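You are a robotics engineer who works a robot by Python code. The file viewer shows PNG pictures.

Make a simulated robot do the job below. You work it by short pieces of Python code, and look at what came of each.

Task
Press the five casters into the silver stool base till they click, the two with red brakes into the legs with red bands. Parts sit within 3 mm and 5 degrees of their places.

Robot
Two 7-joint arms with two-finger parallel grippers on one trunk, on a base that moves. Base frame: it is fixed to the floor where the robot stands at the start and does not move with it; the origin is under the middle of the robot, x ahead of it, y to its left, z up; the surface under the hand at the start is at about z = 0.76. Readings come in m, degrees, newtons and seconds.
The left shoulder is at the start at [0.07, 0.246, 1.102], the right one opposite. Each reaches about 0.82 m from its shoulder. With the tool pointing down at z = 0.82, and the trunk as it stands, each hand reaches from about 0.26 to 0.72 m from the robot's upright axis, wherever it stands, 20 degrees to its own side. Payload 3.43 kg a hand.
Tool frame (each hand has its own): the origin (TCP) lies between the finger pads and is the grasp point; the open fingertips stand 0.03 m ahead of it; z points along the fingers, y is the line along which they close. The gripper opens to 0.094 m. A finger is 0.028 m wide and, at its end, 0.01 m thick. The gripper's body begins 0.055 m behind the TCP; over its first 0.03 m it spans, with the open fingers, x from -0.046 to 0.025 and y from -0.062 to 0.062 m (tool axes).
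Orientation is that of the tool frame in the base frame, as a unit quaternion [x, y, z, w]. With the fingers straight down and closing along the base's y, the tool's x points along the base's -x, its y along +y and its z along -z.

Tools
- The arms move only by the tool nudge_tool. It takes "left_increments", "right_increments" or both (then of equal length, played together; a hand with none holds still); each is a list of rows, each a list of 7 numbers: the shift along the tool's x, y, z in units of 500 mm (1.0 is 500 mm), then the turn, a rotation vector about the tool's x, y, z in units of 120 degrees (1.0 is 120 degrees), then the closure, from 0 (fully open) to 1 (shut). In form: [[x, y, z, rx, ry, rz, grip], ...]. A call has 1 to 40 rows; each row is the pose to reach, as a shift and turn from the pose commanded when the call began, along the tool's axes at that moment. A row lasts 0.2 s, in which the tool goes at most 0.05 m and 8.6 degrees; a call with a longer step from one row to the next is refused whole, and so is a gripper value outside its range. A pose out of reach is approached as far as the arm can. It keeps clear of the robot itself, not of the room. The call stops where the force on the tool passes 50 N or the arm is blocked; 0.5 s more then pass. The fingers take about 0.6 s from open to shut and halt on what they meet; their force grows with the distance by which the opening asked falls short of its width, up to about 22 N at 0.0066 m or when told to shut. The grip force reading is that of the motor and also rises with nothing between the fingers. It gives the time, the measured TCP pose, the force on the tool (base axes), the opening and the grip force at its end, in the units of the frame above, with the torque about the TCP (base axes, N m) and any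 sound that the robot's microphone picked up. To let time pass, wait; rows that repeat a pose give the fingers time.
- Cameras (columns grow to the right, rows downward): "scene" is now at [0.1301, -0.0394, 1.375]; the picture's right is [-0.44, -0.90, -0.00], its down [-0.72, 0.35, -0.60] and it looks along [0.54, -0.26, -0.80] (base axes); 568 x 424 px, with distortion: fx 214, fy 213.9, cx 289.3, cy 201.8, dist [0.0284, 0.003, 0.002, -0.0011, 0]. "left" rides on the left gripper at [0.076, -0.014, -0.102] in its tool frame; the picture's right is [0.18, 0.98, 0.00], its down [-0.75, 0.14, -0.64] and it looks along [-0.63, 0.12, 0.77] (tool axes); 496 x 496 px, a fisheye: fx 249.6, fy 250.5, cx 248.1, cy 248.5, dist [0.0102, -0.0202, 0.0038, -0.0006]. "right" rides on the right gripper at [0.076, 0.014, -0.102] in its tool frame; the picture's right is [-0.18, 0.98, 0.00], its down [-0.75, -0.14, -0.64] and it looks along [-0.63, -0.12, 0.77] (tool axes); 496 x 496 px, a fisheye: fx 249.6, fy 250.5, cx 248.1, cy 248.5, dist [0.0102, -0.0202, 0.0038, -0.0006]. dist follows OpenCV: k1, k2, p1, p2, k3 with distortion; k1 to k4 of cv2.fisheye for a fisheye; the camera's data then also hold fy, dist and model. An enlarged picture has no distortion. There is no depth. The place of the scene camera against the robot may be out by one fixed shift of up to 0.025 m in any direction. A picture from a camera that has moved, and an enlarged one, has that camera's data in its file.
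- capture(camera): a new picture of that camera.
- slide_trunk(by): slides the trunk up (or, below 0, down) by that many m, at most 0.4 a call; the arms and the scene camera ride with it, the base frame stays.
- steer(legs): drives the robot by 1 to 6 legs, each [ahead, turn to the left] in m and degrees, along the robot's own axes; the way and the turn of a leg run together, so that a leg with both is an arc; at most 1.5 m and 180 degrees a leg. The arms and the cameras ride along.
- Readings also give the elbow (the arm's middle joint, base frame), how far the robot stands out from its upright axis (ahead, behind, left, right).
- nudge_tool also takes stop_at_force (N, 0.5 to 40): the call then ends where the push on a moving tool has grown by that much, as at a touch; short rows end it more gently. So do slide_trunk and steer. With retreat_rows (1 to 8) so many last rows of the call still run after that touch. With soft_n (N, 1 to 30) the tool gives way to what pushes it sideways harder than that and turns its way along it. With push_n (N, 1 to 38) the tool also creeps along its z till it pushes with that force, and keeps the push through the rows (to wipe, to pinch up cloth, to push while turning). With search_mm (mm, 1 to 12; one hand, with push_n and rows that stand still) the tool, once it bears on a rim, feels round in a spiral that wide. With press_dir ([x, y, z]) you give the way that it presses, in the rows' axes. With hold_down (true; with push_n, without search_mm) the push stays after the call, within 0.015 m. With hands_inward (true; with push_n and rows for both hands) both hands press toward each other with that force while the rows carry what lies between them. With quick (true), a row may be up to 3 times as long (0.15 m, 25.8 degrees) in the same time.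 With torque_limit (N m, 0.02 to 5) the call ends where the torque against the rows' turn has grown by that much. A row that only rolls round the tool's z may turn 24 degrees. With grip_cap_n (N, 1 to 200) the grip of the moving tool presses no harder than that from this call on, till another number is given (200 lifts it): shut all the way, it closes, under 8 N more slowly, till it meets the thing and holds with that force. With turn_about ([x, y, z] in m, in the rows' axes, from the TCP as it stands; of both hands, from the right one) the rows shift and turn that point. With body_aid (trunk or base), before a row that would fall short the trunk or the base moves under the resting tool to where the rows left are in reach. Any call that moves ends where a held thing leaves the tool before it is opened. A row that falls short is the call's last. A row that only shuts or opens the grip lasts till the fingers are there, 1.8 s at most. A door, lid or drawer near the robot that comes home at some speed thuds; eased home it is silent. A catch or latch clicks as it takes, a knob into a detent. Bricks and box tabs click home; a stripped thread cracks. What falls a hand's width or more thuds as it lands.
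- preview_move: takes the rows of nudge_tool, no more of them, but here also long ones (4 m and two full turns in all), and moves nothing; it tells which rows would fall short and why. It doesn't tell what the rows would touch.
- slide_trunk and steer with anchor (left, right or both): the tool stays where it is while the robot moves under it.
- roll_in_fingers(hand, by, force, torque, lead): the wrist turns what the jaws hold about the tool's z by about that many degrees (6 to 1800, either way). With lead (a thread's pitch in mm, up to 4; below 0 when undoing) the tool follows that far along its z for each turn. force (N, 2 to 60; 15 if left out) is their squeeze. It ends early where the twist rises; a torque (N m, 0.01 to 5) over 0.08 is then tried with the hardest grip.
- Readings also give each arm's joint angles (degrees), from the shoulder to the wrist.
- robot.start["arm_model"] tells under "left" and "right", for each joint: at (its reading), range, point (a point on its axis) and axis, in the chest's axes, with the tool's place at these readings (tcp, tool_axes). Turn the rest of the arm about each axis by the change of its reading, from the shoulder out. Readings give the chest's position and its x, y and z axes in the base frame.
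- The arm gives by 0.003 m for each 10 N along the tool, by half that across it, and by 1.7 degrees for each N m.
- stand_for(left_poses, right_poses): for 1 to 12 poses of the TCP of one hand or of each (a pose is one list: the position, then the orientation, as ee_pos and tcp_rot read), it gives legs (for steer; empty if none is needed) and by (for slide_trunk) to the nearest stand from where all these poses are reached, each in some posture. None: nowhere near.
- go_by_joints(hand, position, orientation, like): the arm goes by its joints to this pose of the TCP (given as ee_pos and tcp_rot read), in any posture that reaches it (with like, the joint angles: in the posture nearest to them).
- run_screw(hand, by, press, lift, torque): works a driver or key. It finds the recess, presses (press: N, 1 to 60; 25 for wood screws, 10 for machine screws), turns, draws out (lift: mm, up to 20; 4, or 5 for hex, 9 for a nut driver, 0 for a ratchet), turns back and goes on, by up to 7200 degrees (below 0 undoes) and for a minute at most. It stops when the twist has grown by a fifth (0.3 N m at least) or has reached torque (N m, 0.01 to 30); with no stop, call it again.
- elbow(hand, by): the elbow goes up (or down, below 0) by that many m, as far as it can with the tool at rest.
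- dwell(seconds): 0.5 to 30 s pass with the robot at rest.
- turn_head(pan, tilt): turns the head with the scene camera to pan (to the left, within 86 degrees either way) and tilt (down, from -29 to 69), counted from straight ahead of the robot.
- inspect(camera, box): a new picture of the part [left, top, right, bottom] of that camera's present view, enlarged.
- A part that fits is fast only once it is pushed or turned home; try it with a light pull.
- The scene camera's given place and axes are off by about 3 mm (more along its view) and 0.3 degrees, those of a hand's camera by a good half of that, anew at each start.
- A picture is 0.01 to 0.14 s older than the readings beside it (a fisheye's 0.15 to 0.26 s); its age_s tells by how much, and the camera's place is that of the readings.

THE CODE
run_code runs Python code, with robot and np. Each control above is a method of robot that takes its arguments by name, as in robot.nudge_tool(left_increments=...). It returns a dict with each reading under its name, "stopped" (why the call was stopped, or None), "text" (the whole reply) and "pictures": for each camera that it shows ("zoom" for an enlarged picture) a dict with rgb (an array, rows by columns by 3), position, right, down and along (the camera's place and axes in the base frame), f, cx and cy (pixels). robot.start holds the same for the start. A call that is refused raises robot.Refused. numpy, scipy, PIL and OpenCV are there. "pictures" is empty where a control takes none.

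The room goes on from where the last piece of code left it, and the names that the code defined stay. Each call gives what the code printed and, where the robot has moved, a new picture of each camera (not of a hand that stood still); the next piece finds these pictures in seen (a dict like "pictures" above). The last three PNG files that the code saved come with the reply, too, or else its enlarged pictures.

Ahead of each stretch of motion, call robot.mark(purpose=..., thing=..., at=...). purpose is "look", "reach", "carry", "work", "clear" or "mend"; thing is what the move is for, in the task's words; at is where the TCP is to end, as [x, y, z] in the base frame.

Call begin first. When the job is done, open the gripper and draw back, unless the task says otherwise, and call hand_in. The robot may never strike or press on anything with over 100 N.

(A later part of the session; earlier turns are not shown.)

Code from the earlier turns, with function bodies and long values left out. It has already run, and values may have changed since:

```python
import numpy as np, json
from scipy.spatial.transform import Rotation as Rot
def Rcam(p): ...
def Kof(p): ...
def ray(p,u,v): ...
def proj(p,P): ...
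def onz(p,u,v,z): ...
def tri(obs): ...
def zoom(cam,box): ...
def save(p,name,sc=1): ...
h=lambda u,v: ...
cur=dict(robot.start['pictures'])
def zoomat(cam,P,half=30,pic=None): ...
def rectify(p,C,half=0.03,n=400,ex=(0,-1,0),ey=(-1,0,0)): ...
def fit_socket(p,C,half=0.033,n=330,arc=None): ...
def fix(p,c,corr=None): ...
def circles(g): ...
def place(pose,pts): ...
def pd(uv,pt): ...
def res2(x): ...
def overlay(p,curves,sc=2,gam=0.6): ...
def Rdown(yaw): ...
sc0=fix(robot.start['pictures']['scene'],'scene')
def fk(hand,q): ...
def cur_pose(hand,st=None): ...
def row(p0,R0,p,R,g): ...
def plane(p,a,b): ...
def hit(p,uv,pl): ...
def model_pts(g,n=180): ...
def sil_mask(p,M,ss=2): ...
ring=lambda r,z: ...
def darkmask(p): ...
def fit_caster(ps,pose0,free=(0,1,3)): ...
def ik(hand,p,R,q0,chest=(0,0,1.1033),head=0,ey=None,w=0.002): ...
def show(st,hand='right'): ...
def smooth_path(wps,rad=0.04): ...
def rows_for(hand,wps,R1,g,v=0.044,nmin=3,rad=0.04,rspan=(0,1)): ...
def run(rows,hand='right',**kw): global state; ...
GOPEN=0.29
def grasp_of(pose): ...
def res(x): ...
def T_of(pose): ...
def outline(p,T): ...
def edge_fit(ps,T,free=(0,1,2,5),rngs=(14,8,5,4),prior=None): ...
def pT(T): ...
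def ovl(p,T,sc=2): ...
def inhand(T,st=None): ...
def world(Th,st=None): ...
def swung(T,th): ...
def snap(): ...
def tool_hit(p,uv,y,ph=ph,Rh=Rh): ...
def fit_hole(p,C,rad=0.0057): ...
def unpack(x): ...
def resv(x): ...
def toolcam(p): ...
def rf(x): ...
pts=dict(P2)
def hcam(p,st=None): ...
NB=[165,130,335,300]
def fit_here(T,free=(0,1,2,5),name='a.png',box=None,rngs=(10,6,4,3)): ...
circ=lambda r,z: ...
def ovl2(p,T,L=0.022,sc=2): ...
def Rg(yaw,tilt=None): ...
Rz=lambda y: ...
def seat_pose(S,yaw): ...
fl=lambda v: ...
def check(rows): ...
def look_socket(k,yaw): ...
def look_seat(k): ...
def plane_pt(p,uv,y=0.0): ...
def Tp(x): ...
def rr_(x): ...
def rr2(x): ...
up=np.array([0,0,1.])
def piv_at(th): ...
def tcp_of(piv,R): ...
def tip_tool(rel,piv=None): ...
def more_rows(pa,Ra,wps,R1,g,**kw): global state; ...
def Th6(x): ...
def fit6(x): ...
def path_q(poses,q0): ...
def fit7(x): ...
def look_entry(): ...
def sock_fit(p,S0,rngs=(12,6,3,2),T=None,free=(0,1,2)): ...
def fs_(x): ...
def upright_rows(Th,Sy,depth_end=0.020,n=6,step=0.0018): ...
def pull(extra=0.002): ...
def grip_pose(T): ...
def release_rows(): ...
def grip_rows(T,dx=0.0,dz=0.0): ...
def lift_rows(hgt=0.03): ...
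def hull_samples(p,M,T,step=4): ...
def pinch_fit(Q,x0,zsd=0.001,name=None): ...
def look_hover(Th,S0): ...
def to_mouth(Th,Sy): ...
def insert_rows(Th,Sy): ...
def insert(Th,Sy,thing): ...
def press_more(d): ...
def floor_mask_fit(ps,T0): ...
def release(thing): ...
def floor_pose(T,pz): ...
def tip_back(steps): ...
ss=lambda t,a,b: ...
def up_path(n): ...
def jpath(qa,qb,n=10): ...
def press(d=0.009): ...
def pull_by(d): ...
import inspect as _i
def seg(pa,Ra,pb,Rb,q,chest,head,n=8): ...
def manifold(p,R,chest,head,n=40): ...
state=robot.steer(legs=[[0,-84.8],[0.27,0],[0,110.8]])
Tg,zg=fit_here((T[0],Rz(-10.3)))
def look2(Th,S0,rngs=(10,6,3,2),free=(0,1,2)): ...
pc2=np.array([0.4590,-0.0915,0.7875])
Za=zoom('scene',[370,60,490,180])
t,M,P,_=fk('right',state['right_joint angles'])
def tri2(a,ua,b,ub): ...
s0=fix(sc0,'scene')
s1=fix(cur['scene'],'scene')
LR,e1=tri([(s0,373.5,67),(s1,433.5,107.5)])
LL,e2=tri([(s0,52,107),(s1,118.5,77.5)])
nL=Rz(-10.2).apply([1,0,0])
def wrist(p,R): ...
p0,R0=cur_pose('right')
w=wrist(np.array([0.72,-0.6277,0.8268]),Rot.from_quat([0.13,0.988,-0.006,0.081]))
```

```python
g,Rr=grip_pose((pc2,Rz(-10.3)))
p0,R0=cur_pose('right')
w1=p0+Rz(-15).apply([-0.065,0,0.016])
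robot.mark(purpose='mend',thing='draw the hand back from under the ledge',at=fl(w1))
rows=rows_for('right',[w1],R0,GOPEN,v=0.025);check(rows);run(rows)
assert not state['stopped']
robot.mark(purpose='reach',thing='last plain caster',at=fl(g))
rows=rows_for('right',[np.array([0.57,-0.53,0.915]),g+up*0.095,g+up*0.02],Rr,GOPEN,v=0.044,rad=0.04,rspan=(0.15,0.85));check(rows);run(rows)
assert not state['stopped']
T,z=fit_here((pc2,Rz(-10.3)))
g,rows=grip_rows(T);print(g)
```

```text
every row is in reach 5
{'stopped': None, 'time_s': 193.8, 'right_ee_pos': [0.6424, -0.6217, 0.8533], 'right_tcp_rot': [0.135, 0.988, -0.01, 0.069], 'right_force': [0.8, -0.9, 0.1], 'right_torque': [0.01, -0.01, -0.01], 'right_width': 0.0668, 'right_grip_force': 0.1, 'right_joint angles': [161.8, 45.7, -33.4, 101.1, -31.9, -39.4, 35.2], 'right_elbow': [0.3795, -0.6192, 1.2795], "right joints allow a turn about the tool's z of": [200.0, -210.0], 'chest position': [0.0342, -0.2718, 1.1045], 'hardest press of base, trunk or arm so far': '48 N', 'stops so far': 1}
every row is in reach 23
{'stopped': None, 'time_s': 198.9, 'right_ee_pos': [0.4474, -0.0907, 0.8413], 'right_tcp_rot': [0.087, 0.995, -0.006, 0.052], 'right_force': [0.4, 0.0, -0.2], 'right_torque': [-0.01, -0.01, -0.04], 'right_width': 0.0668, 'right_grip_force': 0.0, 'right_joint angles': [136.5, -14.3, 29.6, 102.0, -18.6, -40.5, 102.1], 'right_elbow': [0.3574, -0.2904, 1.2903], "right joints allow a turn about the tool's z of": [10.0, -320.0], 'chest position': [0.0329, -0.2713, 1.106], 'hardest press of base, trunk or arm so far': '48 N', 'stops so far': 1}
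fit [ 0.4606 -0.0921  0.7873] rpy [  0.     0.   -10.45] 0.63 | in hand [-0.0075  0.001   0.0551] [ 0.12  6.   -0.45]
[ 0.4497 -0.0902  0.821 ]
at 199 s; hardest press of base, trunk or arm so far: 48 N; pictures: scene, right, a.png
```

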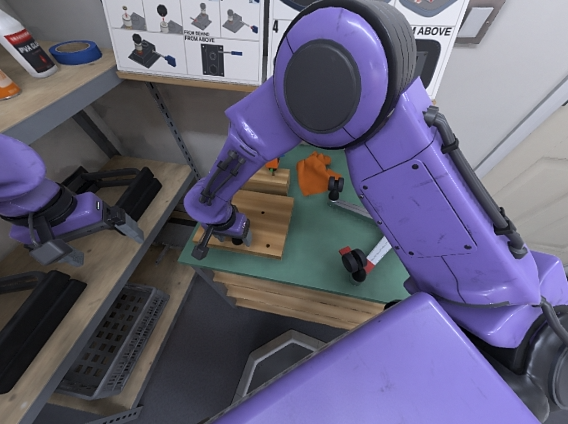

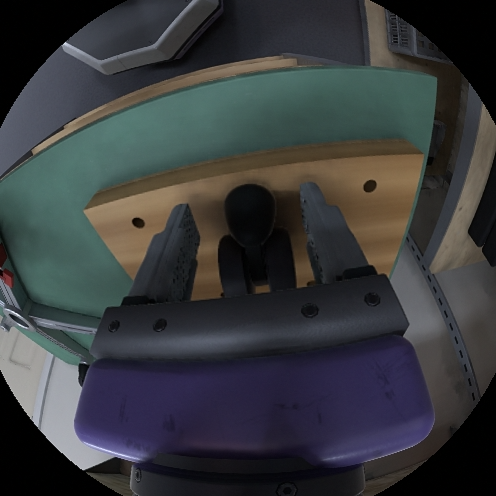

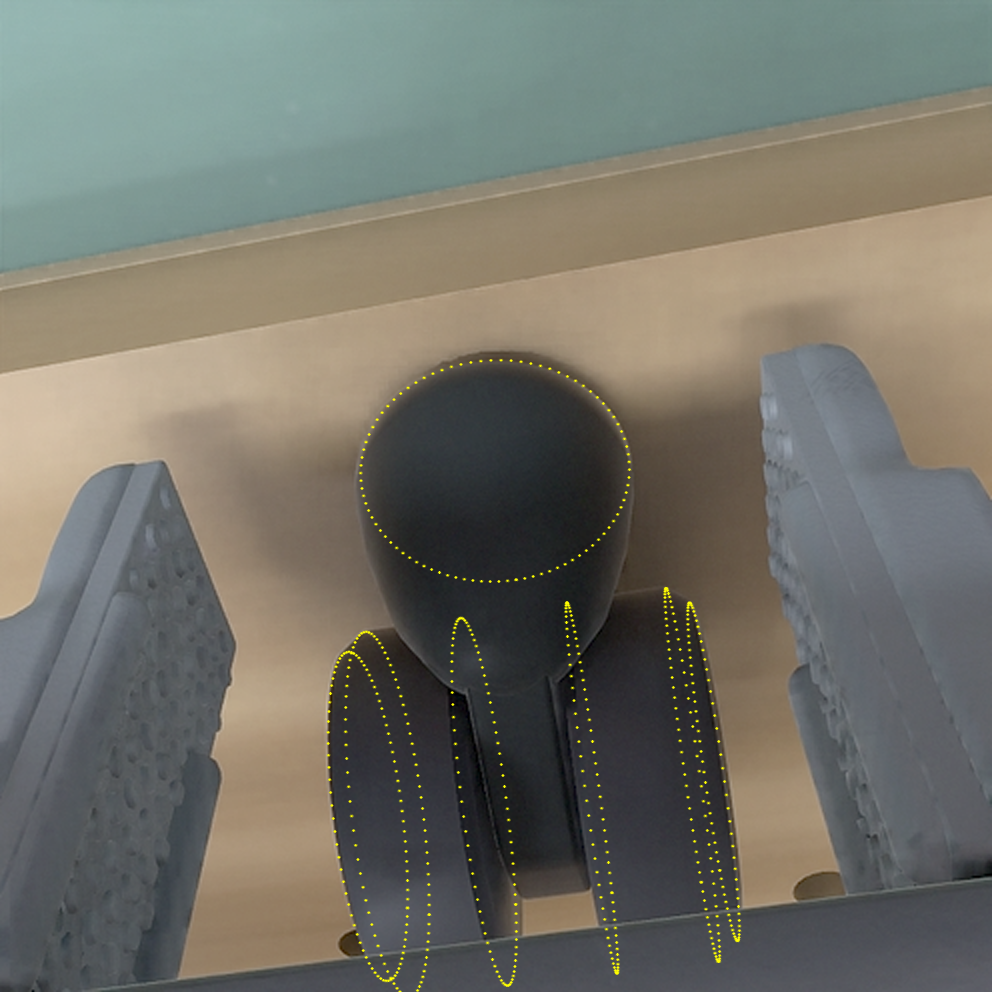

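```python
g,rows=grip_rows(T,dz=0.0006);run(rows)
save(overlay(zoom('right',NB),[],2,0.5),'b.png')
assert 0.0340<state['right_width']<0.0355
S=pts['C']+[-0.001,0.001,0];S[2]=0.7958
robot.mark(purpose='carry',thing='last plain caster',at=fl(S+[-0.022,0.012,0.055]))
rows,pa,Ra=lift_rows(0.02);check(rows);run(rows)
Q=zoom('right',NB)
x,TH_,e=pinch_fit(Q,[-0.008,0,0.029,8.5,0],name='a.png');print(x,e)
```

```text
{'stopped': None, 'time_s': 200.9, 'left_mean force': [0.07, 0.24, 0.13], 'right_ee_pos': [0.4495, -0.0913, 0.8238], 'right_tcp_rot': [0.092, 0.994, -0.002, 0.052], 'right_force': [-0.3, -0.7, 0.9], 'right_mean force': [0.06, -0.25, 0.21], 'right_torque': [-0.05, 0.04, 0.01], 'right_width': 0.0347, 'right_grip_force': 21.7, 'right_joint angles': [132.9, -14.0, 29.0, 100.8, -23.0, -38.8, 104.7], 'right_elbow': [0.3667, -0.288, 1.2734], "right joints allow a turn about the tool's z of": [10.0, -320.0], 'chest position': [0.033, -0.2713, 1.106], 'hardest press of base, trunk or arm so far': '48 N', 'stops so far': 1}
every row is in reach 9
{'stopped': 'stopped in row 9 (right hand): the held thing left the tool; the commanded pose is now the measured one', 'time_s': 203.9, 'right_ee_pos': [0.4379, -0.0878, 0.8603], 'right_tcp_rot': [0.09, 0.979, -0.015, 0.183], 'right_force': [0.2, 1.0, 0.1], 'right_torque': [0.02, -0.02, 0.04], 'right_width': 0.0, 'right_grip_force': 16.7, 'right_joint angles': [133.7, -9.0, 41.7, 106.4, -52.4, -56.3, 141.8], 'right_elbow': [0.3743, -0.3027, 1.2843], "right joints allow a turn about the tool's z of": [30.0, -340.0], 'chest position': [0.0349, -0.2706, 1.1046], 'hardest press of base, trunk or arm so far': '48 N', 'stops so far': 1, 'stopped in row 9 (right hand)': 'the held thing left the tool; the commanded pose is now the measured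 one'}
[-0.0071  0.0023  0.0284 14.4724  4.5889] 0.5483216080033484
at 204 s; hardest press of base, trunk or arm so far: 48 N; pictures: scene, right, b.png, a.png
```

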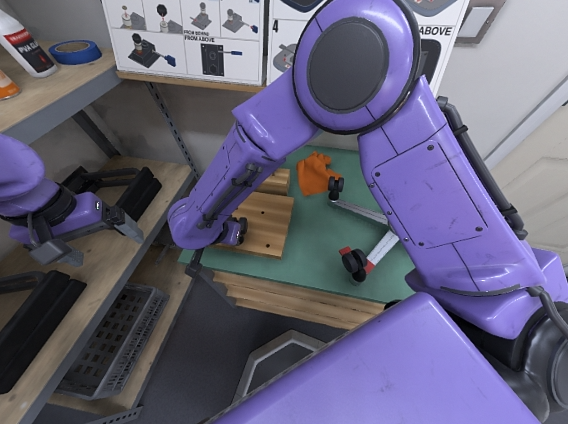

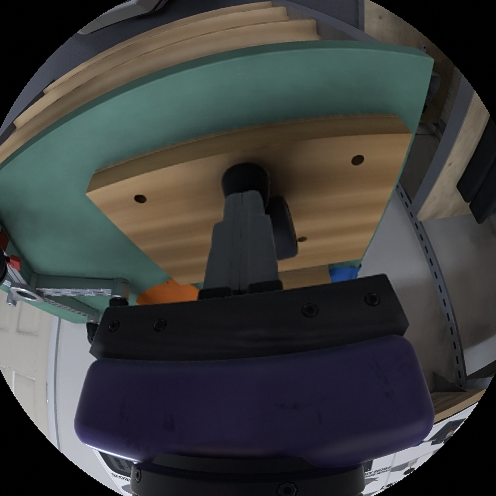

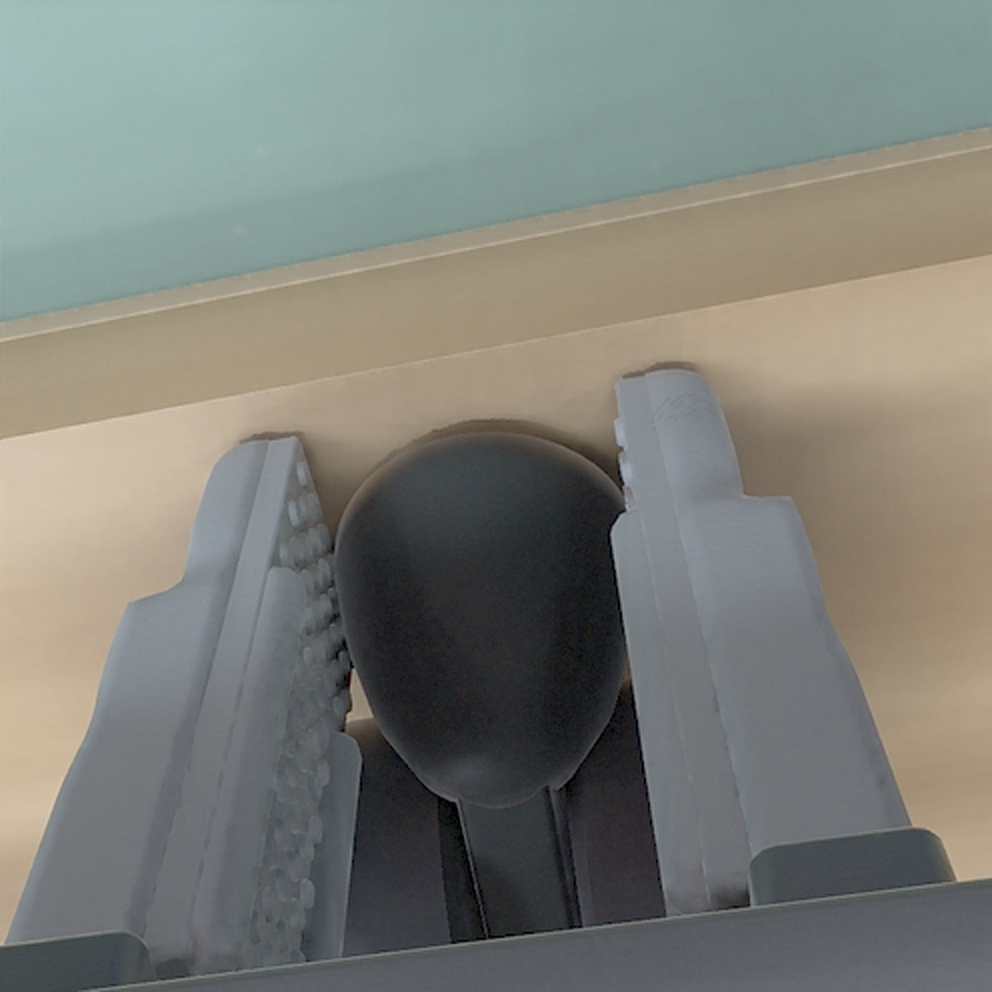

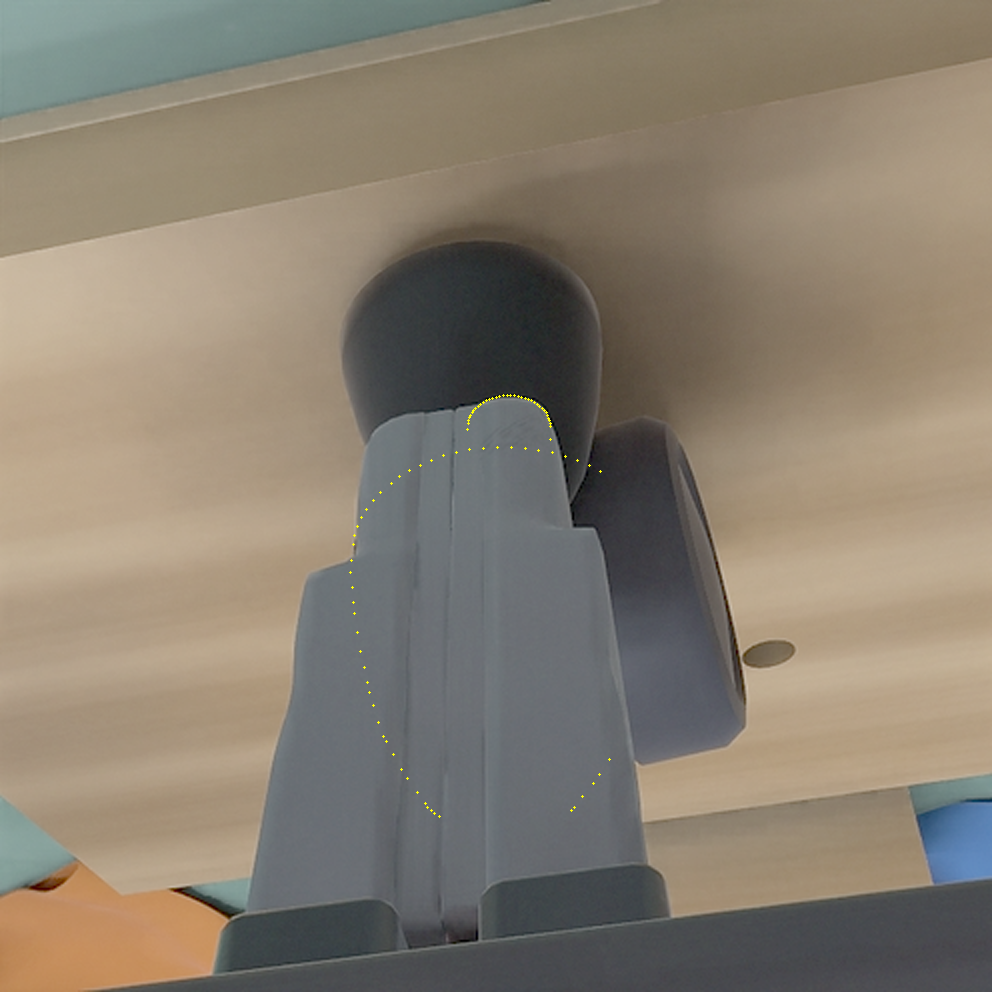

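```python
p0,R0=cur_pose('right')
w1=p0+Rz(-10.3).apply([-0.004,0,0.003])
robot.mark(purpose='mend',thing='last plain caster, grip anew',at=fl(g))
rows=[row(p0,R0,w1,R0,0.9),row(p0,R0,w1,R0,GOPEN)];run(rows)
T,z=fit_here((np.array([0.4606,-0.0921,0.7873]),Rz(5)),rngs=(24,16,10,6,4,3))
cur['left']=robot.capture(camera='left')['pictures']['left']
save(overlay(zoomat('left',T[0]+[0.015,0,0.03],45),[],2,0.6),'b.png')
```

```text
{'stopped': None, 'time_s': 204.6, 'right_ee_pos': [0.4341, -0.0861, 0.8639], 'right_tcp_rot': [0.09, 0.979, -0.015, 0.183], 'right_force': [-0.3, 0.1, 0.3], 'right_torque': [-0.02, 0.01, 0.0], 'right_width': 0.0665, 'right_grip_force': 0.0, 'right_joint angles': [134.3, -9.3, 42.2, 106.6, -51.8, -56.5, 142.0], 'right_elbow': [0.3709, -0.3035, 1.287], "right joints allow a turn about the tool's z of": [30.0, -340.0], 'chest position': [0.033, -0.2722, 1.1047], 'hardest press of base, trunk or arm so far': '48 N', 'stops so far': 1}
fit [ 0.4627 -0.0928  0.7873] rpy [0.   0.   1.25] 0.56 | in hand [ 0.0003 -0.0017  0.082 ] [ 4.29 20.74 12.54]
at 205 s; hardest press of base, trunk or arm so far: 48 N; pictures: scene, right, a.png, b.png
```

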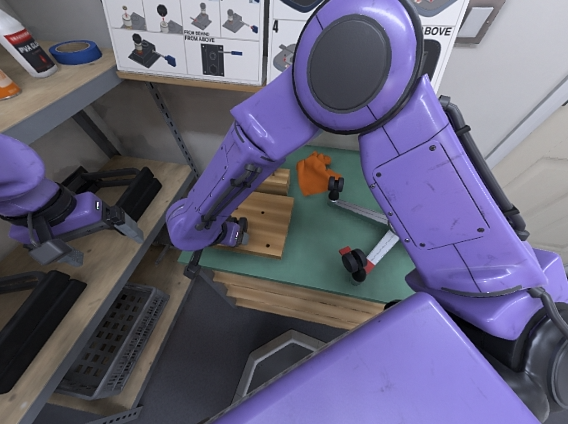

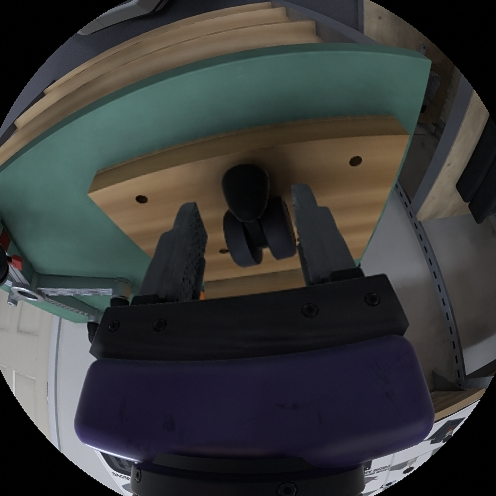

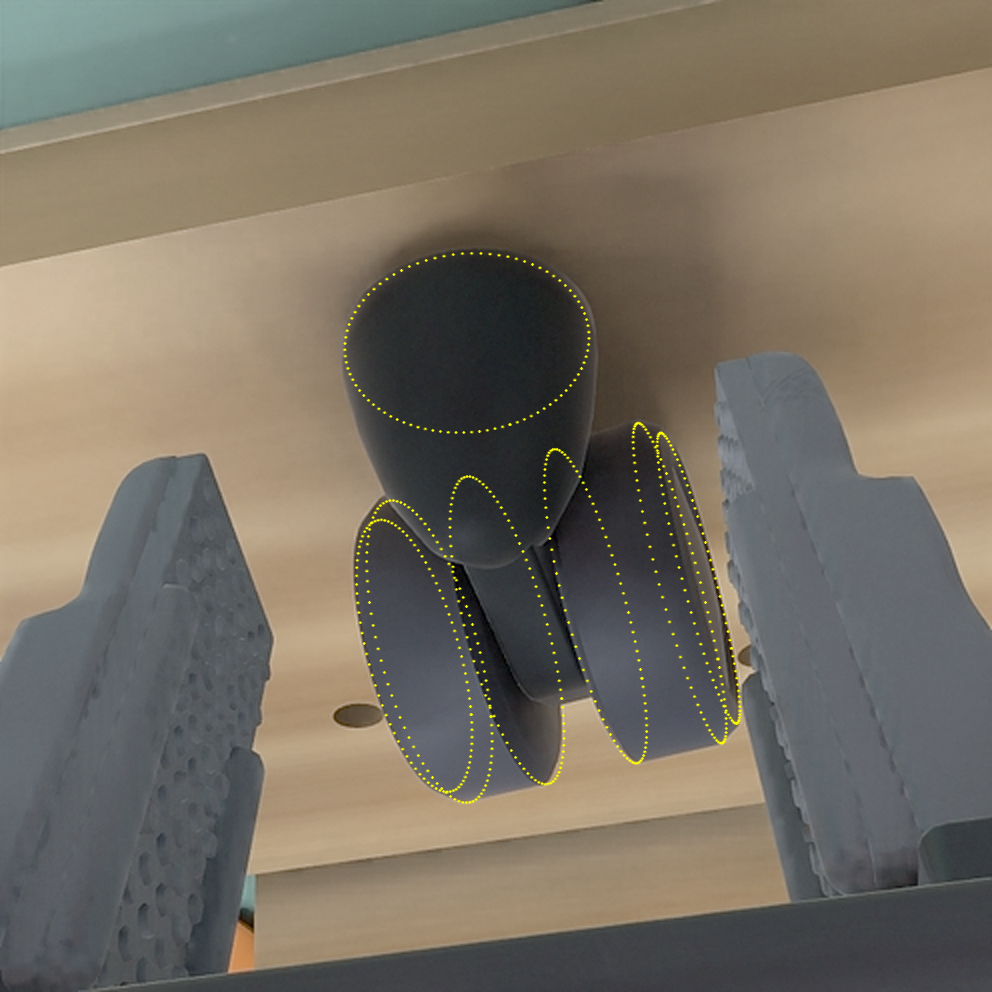

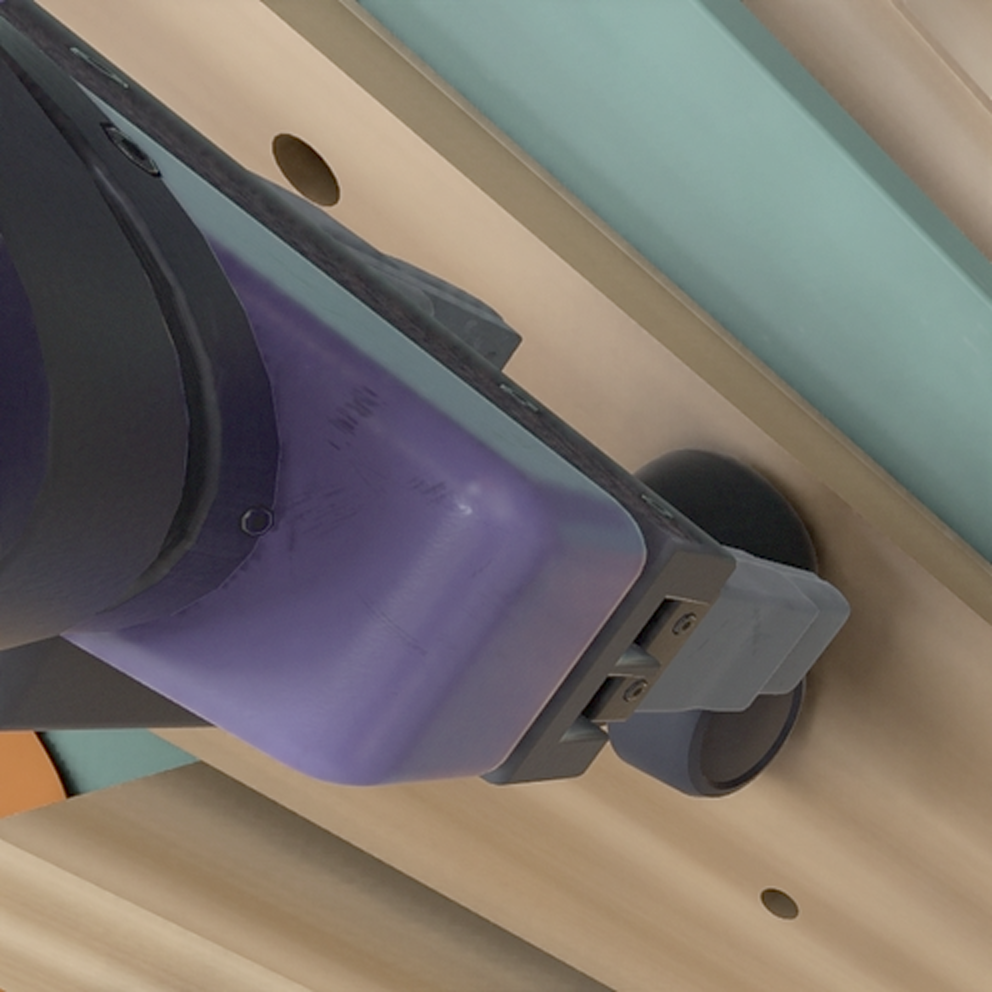

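```python
Tc=(np.array([0.4612,-0.0924,0.7873]),Rz(1.3))
g,Rr=grip_pose(Tc)
rows=rows_for('right',[g+up*0.016],Rr,GOPEN,v=0.012,rspan=(0,0.8));check(rows);run(rows)
T,z=fit_here(Tc)
```

```text
every row is in reach 5
{'stopped': None, 'time_s': 206.2, 'right_ee_pos': [0.4502, -0.0922, 0.838], 'right_tcp_rot': [-0.01, 0.998, 0.0, 0.054], 'right_force': [0.1, -1.1, 0.5], 'right_torque': [0.01, -0.03, -0.01], 'right_width': 0.0665, 'right_grip_force': 0.0, 'right_joint angles': [122.4, 5.4, 44.3, 103.0, -51.1, -56.8, 117.3], 'right_elbow': [0.4404, -0.3531, 1.2406], "right joints allow a turn about the tool's z of": [80.0, -310.0], 'chest position': [0.0333, -0.2728, 1.103], 'hardest press of base, trunk or arm so far': '48 N', 'stops so far': 1}
fit [ 0.4607 -0.0912  0.7871] rpy [ 0.    0.   -0.16] 0.54 | in hand [-0.005   0.0009  0.0517] [-0.08  6.19 -1.31]
at 206 s; hardest press of base, trunk or arm so far: 48 N; pictures: scene, right, a.png
```

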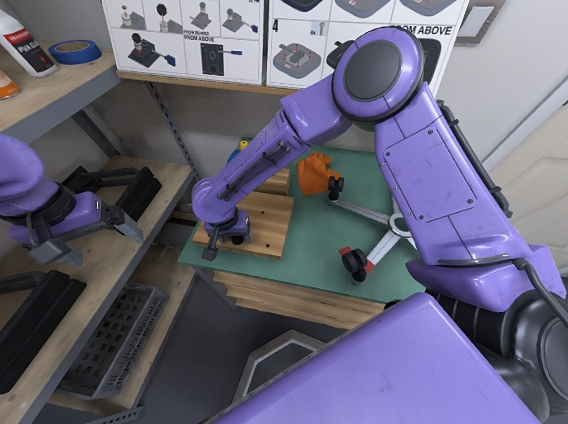

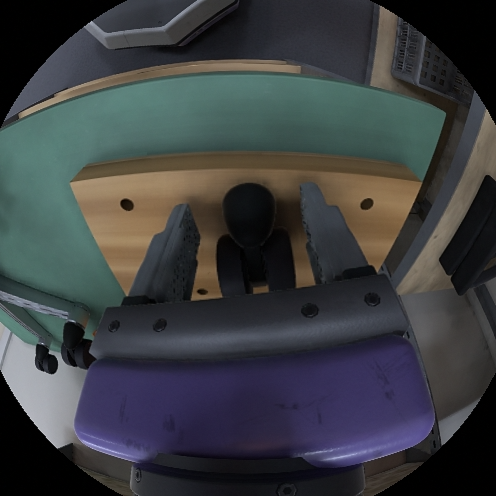

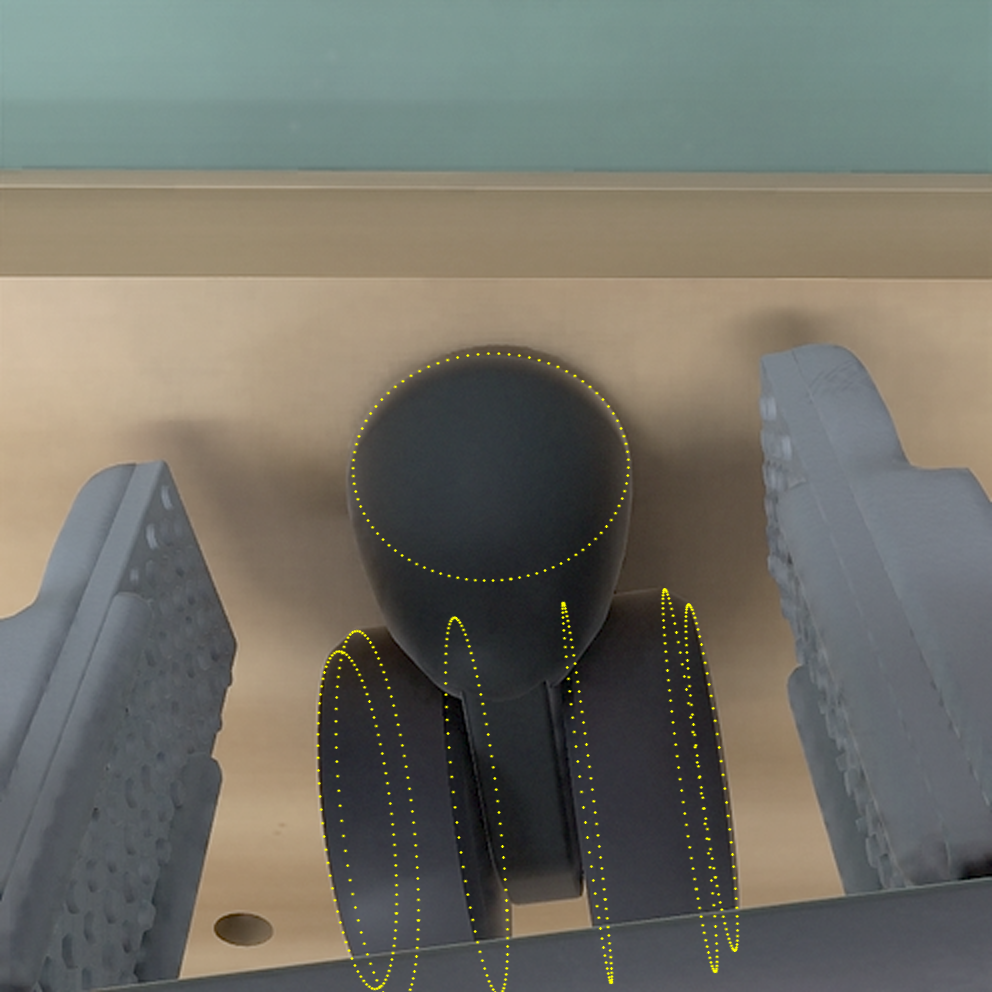

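```python
g=T[0]-Rz(0.5).apply([0.0108,0,-0.0328]);print(g)
rows=rows_for('right',[g],Rg(0.5,6),GOPEN,v=0.009)
for i,r in enumerate(rows): r[6]=GOPEN+(0.42-GOPEN)*(i+1)/len(rows)
rows+=[rows[-1][:6]+[0.42],rows[-1][:6]+[1.0],rows[-1][:6]+[1.0]]
run(rows)
zg2=zoom('right',NB);save(overlay(zg2,[],2,0.5),'a.png')
save(np.hstack([overlay(zg,[],2,0.5)[350:900,250:750],overlay(zg2,[],2,0.5)[350:900,250:750]]),'b.png')
```

```text
[ 0.4499 -0.0913  0.8199]
{'stopped': None, 'time_s': 208.1, 'left_mean force': [0.0, 0.02, -0.1], 'right_ee_pos': [0.4479, -0.0917, 0.821], 'right_tcp_rot': [-0.005, 0.999, 0.001, 0.052], 'right_force': [-1.6, 2.0, 2.1], 'right_mean force': [-0.49, 0.35, 2.41], 'right_torque': [0.02, 0.06, 0.05], 'right_width': 0.0347, 'right_grip_force': 21.8, 'right_joint angles': [120.5, 3.9, 42.9, 102.0, -52.6, -54.4, 117.7], 'right_elbow': [0.4424, -0.3462, 1.2345], "right joints allow a turn about the tool's z of": [80.0, -310.0], 'chest position': [0.0336, -0.2728, 1.1044], 'hardest press of base, trunk or arm so far': '48 N', 'stops so far': 1}
at 208 s; hardest press of base, trunk or arm so far: 48 N; pictures: scene, right, a.png, b.png
```

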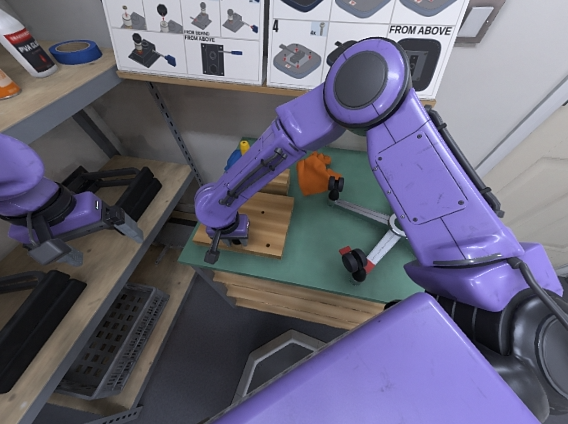

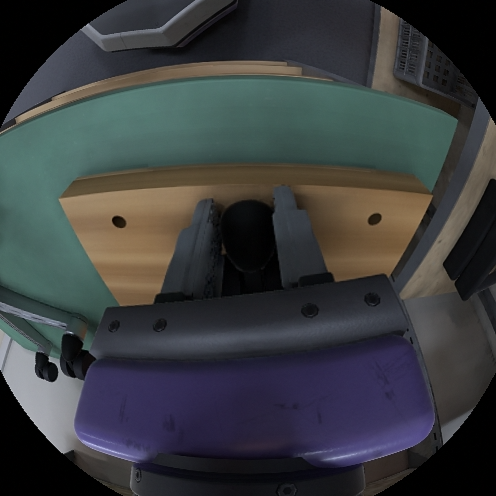

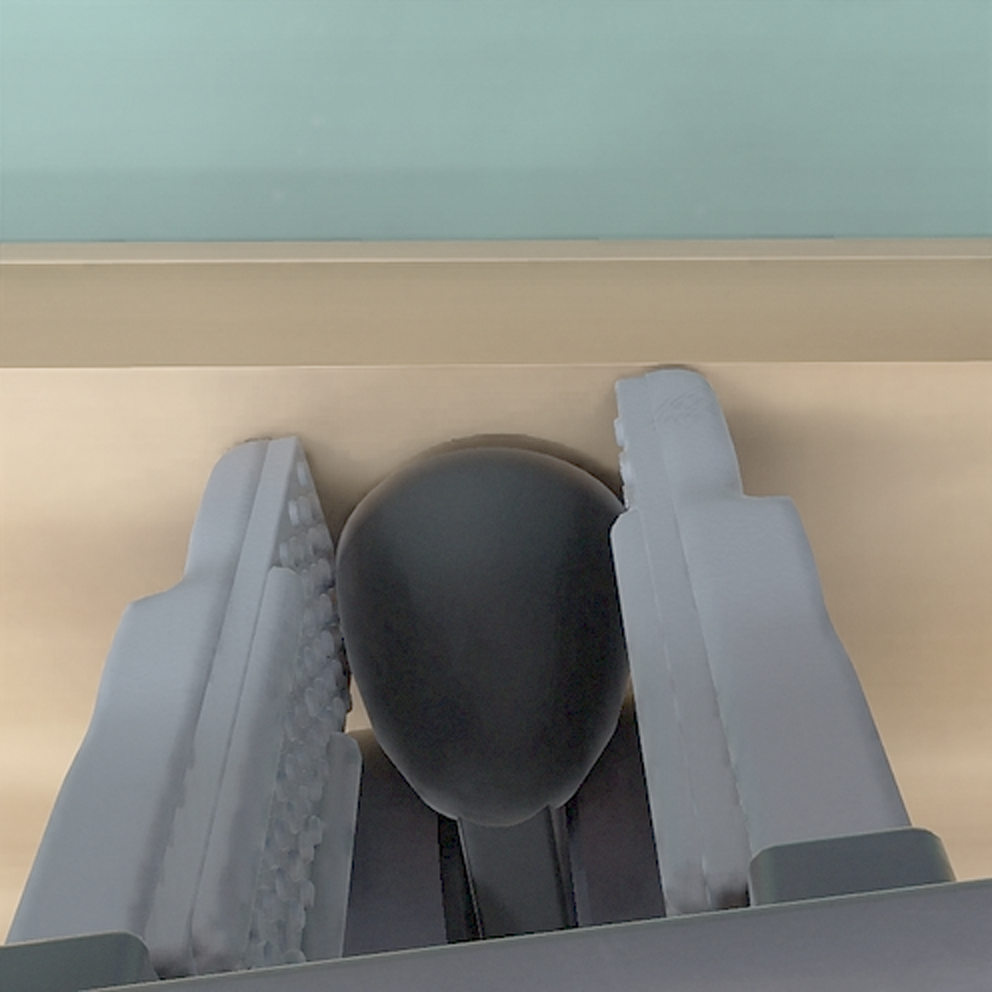

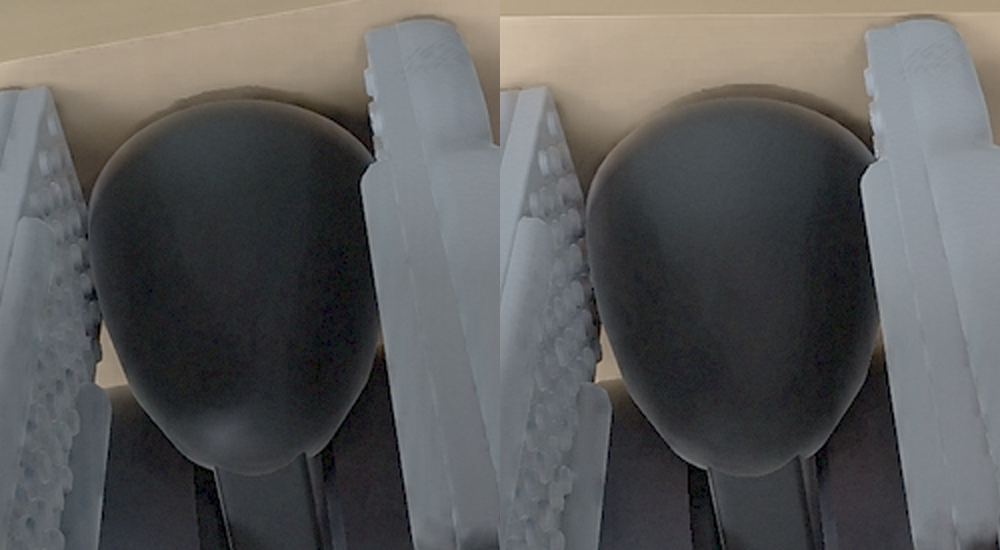

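```python
robot.mark(purpose='carry',thing='last plain caster',at=fl(S+[-0.022,0.012,0.055]))
pg,Rgp=cur_pose('right')
rows=[row(pg,Rgp,pg+[-0.0008*min(1,dz/0.008),0,dz],Rgp,1.0) for dz in (0.002,0.005,0.009,0.013,0.016)]
run(rows);print(cur_pose('right')[0]-pg)
Q=zoom('right',NB)
x,TH_,e=pinch_fit(Q,[-0.009,0,0.029,8.5,0],name='a.png');print(x,e)
```

```text
{'stopped': None, 'time_s': 209.5, 'right_ee_pos': [0.449, -0.092, 0.8345], 'right_tcp_rot': [-0.006, 0.999, 0.001, 0.054], 'right_force': [2.2, 0.3, -1.5], 'right_torque': [0.01, -0.07, -0.02], 'right_width': 0.0347, 'right_grip_force': 21.7, 'right_joint angles': [122.6, 4.4, 43.6, 102.9, -50.7, -55.6, 117.5], 'right_elbow': [0.4362, -0.3471, 1.2426], "right joints allow a turn about the tool's z of": [80.0, -310.0], 'chest position': [0.0352, -0.2717, 1.1044], 'hardest press of base, trunk or arm so far': '48 N', 'stops so far': 1}
[ 0.0011 -0.0003  0.0135]
[-0.0088  0.0006  0.0308 13.1774  3.0074] 0.8851182901265588
at 210 s; hardest press of base, trunk or arm so far: 48 N; pictures: scene, right, a.png
```

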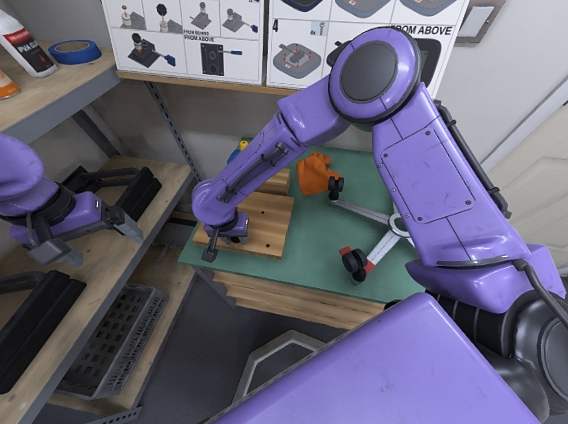

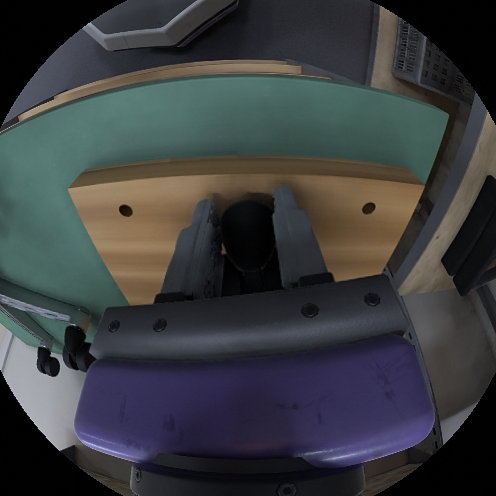

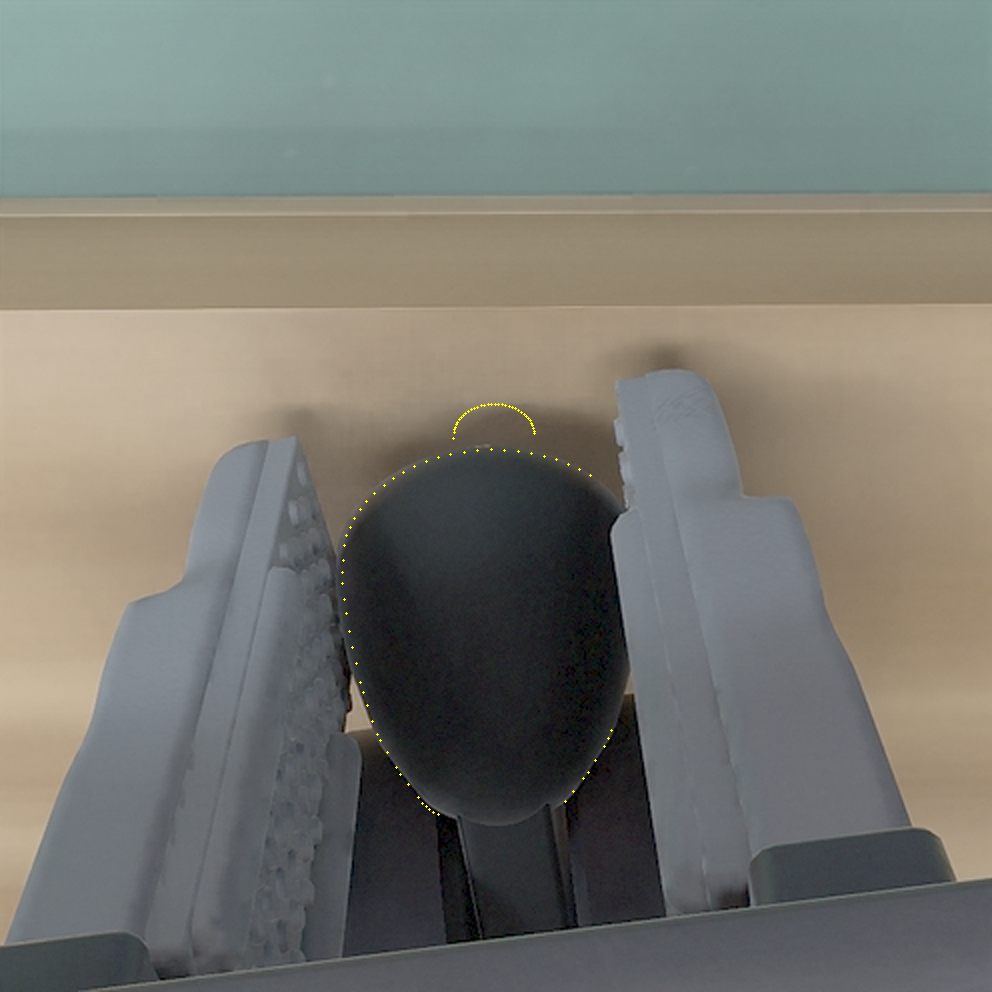

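```python
p0,R0=cur_pose('right');c=p0+R0.apply([-0.0055,0,0.050]);ax=R0.apply([0,-1,0]);rows=[]
for dz,an in ((0.0025,0),(0.005,4),(0.007,9),(0.0095,15),(0.0155,15),(0.0235,15),(0.0295,15)):
    D=Rot.from_rotvec(ax*np.radians(an));rows.append(row(p0,R0,c+D.apply(p0-c)+up*dz+[0.0003,0,0],D*R0,1.0))
check(rows);run(rows)
Q=zoom('right',NB)
x,TH_,e=pinch_fit(Q,[-0.009,0,0.0294,8.5,0],name='a.png');print(x,e)
Qz=hcam(zoom('right',[225,175,270,220]));Tn=world(TH_)
save(overlay(Qz,[Tn[1].apply(circ(0.0054,-0.0185))+Tn[0]],2,0.8),'b.png')
```

```text
every row is in reach 7
{'stopped': None, 'time_s': 211.4, 'right_ee_pos': [0.4348, -0.092, 0.8618], 'right_tcp_rot': [-0.006, 0.984, 0.0, 0.18], 'right_force': [0.4, 0.3, -1.4], 'right_torque': [-0.01, 0.05, 0.03], 'right_width': 0.0347, 'right_grip_force': 22.5, 'right_joint angles': [134.3, -6.0, 42.1, 110.3, -59.2, -52.8, 134.4], 'right_elbow': [0.3766, -0.3177, 1.2894], "right joints allow a turn about the tool's z of": [40.0, -320.0], 'chest position': [0.0347, -0.2717, 1.1049], 'hardest press of base, trunk or arm so far': '48 N', 'stops so far': 1}
[-0.0083 -0.0001  0.0289  6.5278  0.0105] 0.26473299709112125
at 211 s; hardest press of base, trunk or arm so far: 48 N; pictures: scene, right, a.png, b.png
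```

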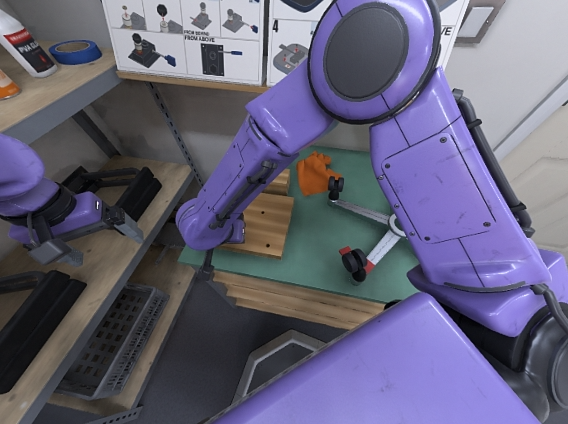

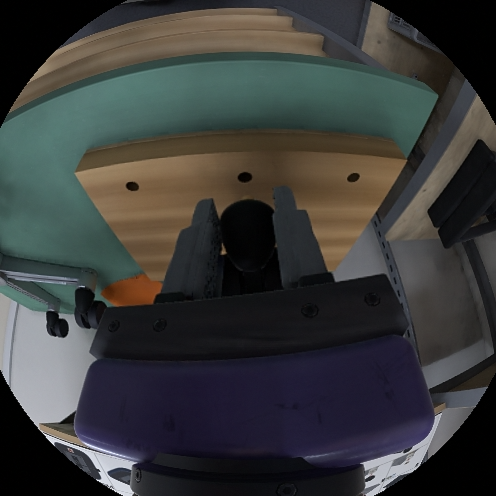

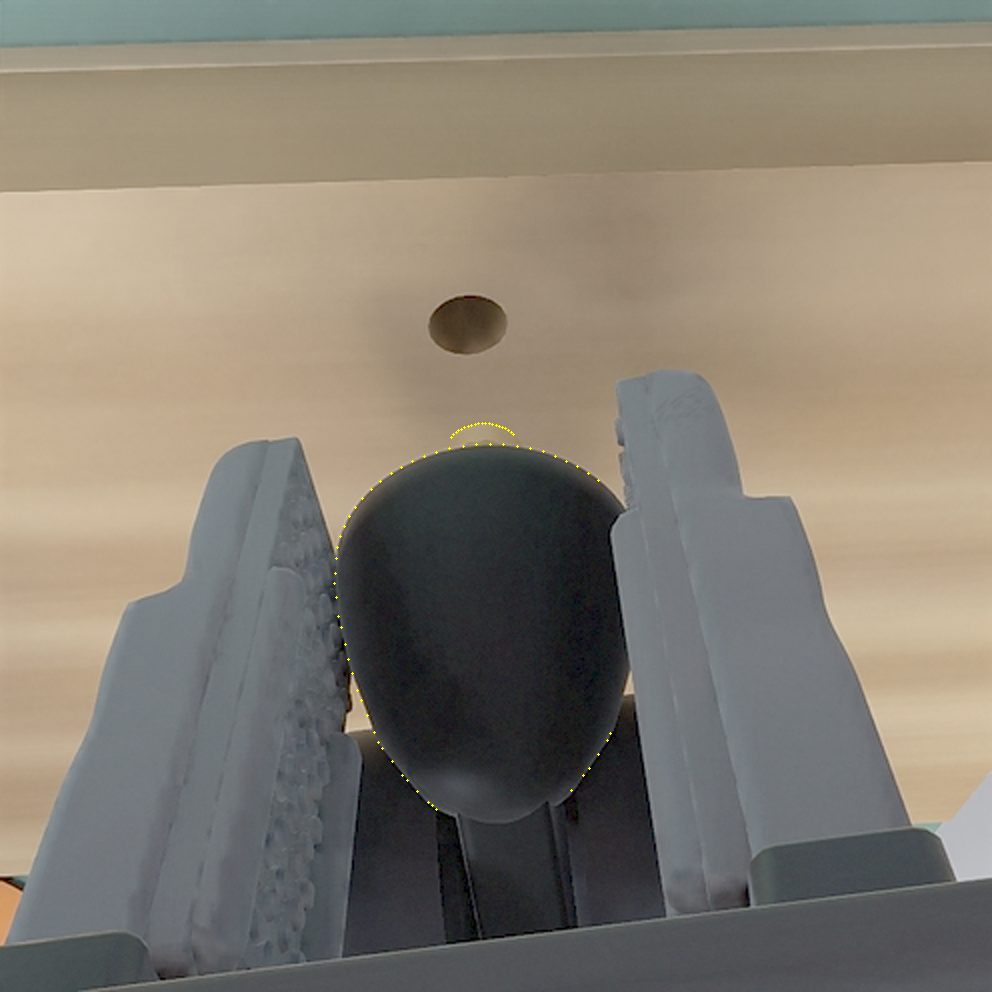

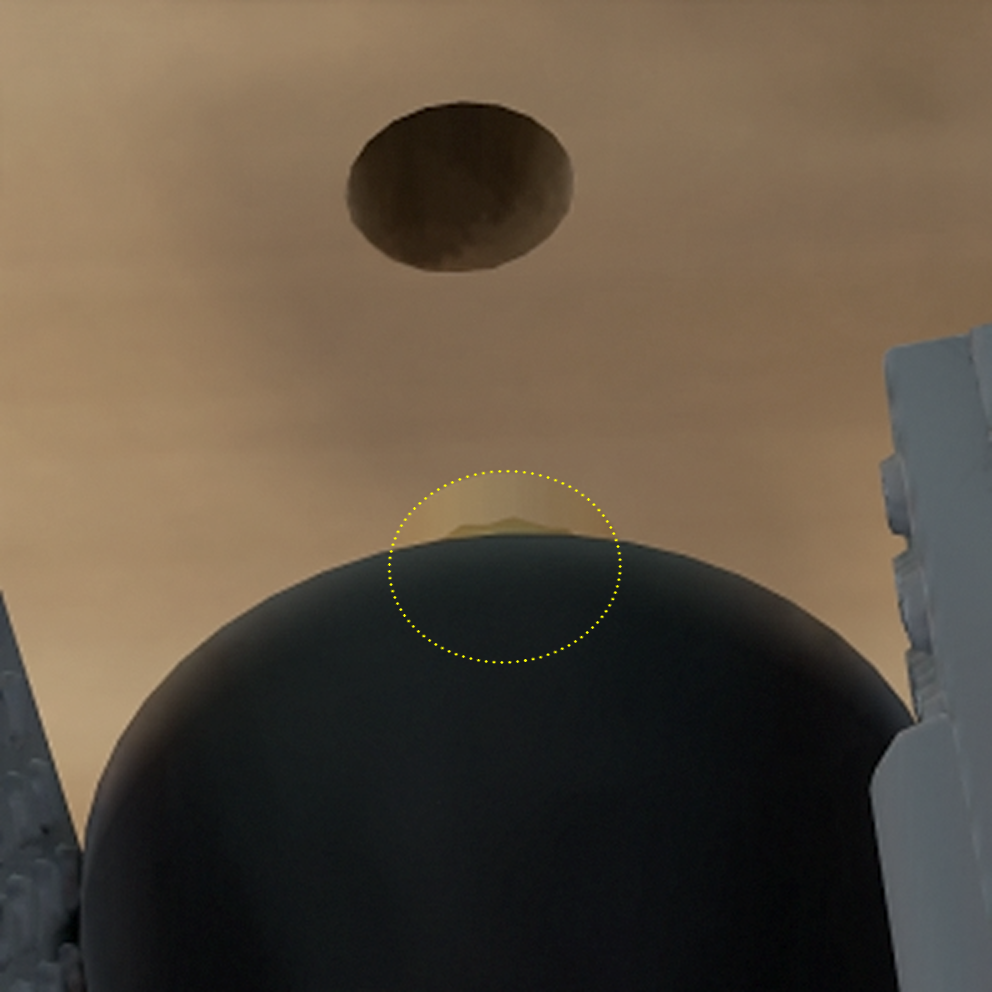

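```python
p0,R0=cur_pose('right');plans={}
for YS in (-30,-45,-60):
    Re=Rg(YS,x[3]+15.5);tt=TH_[1].apply([0,0,-0.02])+TH_[0];hov=S+[0,0,0.014]-Re.apply(tt)
    rows=rows_for('right',[np.array([0.515,-0.22,0.92]),np.array([0.615,-0.45,0.925]),np.array([0.59,-0.66,0.89]),hov],Re,1.0,v=0.031,rad=0.11,rspan=(0.1,0.95))
    W=np.array([wrist(p0+R0.apply(np.array(r[:3])*0.5),R0*Rot.from_rotvec(np.array(r[3:6])*120,degrees=True)) for r in rows])
    P=np.array([p0+R0.apply(np.array(r[:3])*0.5) for r in rows]);dA=np.linalg.norm(P[:,:2]-pts['A'][:2],axis=1)
    ext=[row(p0,R0,S+Rz(YS).apply([-0.013,0,0.02]),Rg(YS,6.5),1.0)]
    print(YS,len(rows),robot.preview_move(right_increments=(rows+ext)[-40:])['text'][:300],'ledge gap',0.77-(W@nL).max(),'z over A',P[dA<0.08,2].min())
    plans[YS]=(rows,hov)
```

```text
-30 38 every row is in reach ledge gap 0.14606502215299588 z over A 0.9191133256779215
-45 38 every row is in reach ledge gap 0.14153476270250032 z over A 0.9193801522747364
-60 38 every row is in reach ledge gap 0.1331013821845114 z over A 0.91961638021504
at 211 s; hardest press of base, trunk or arm so far: 48 N; pictures: scene
```

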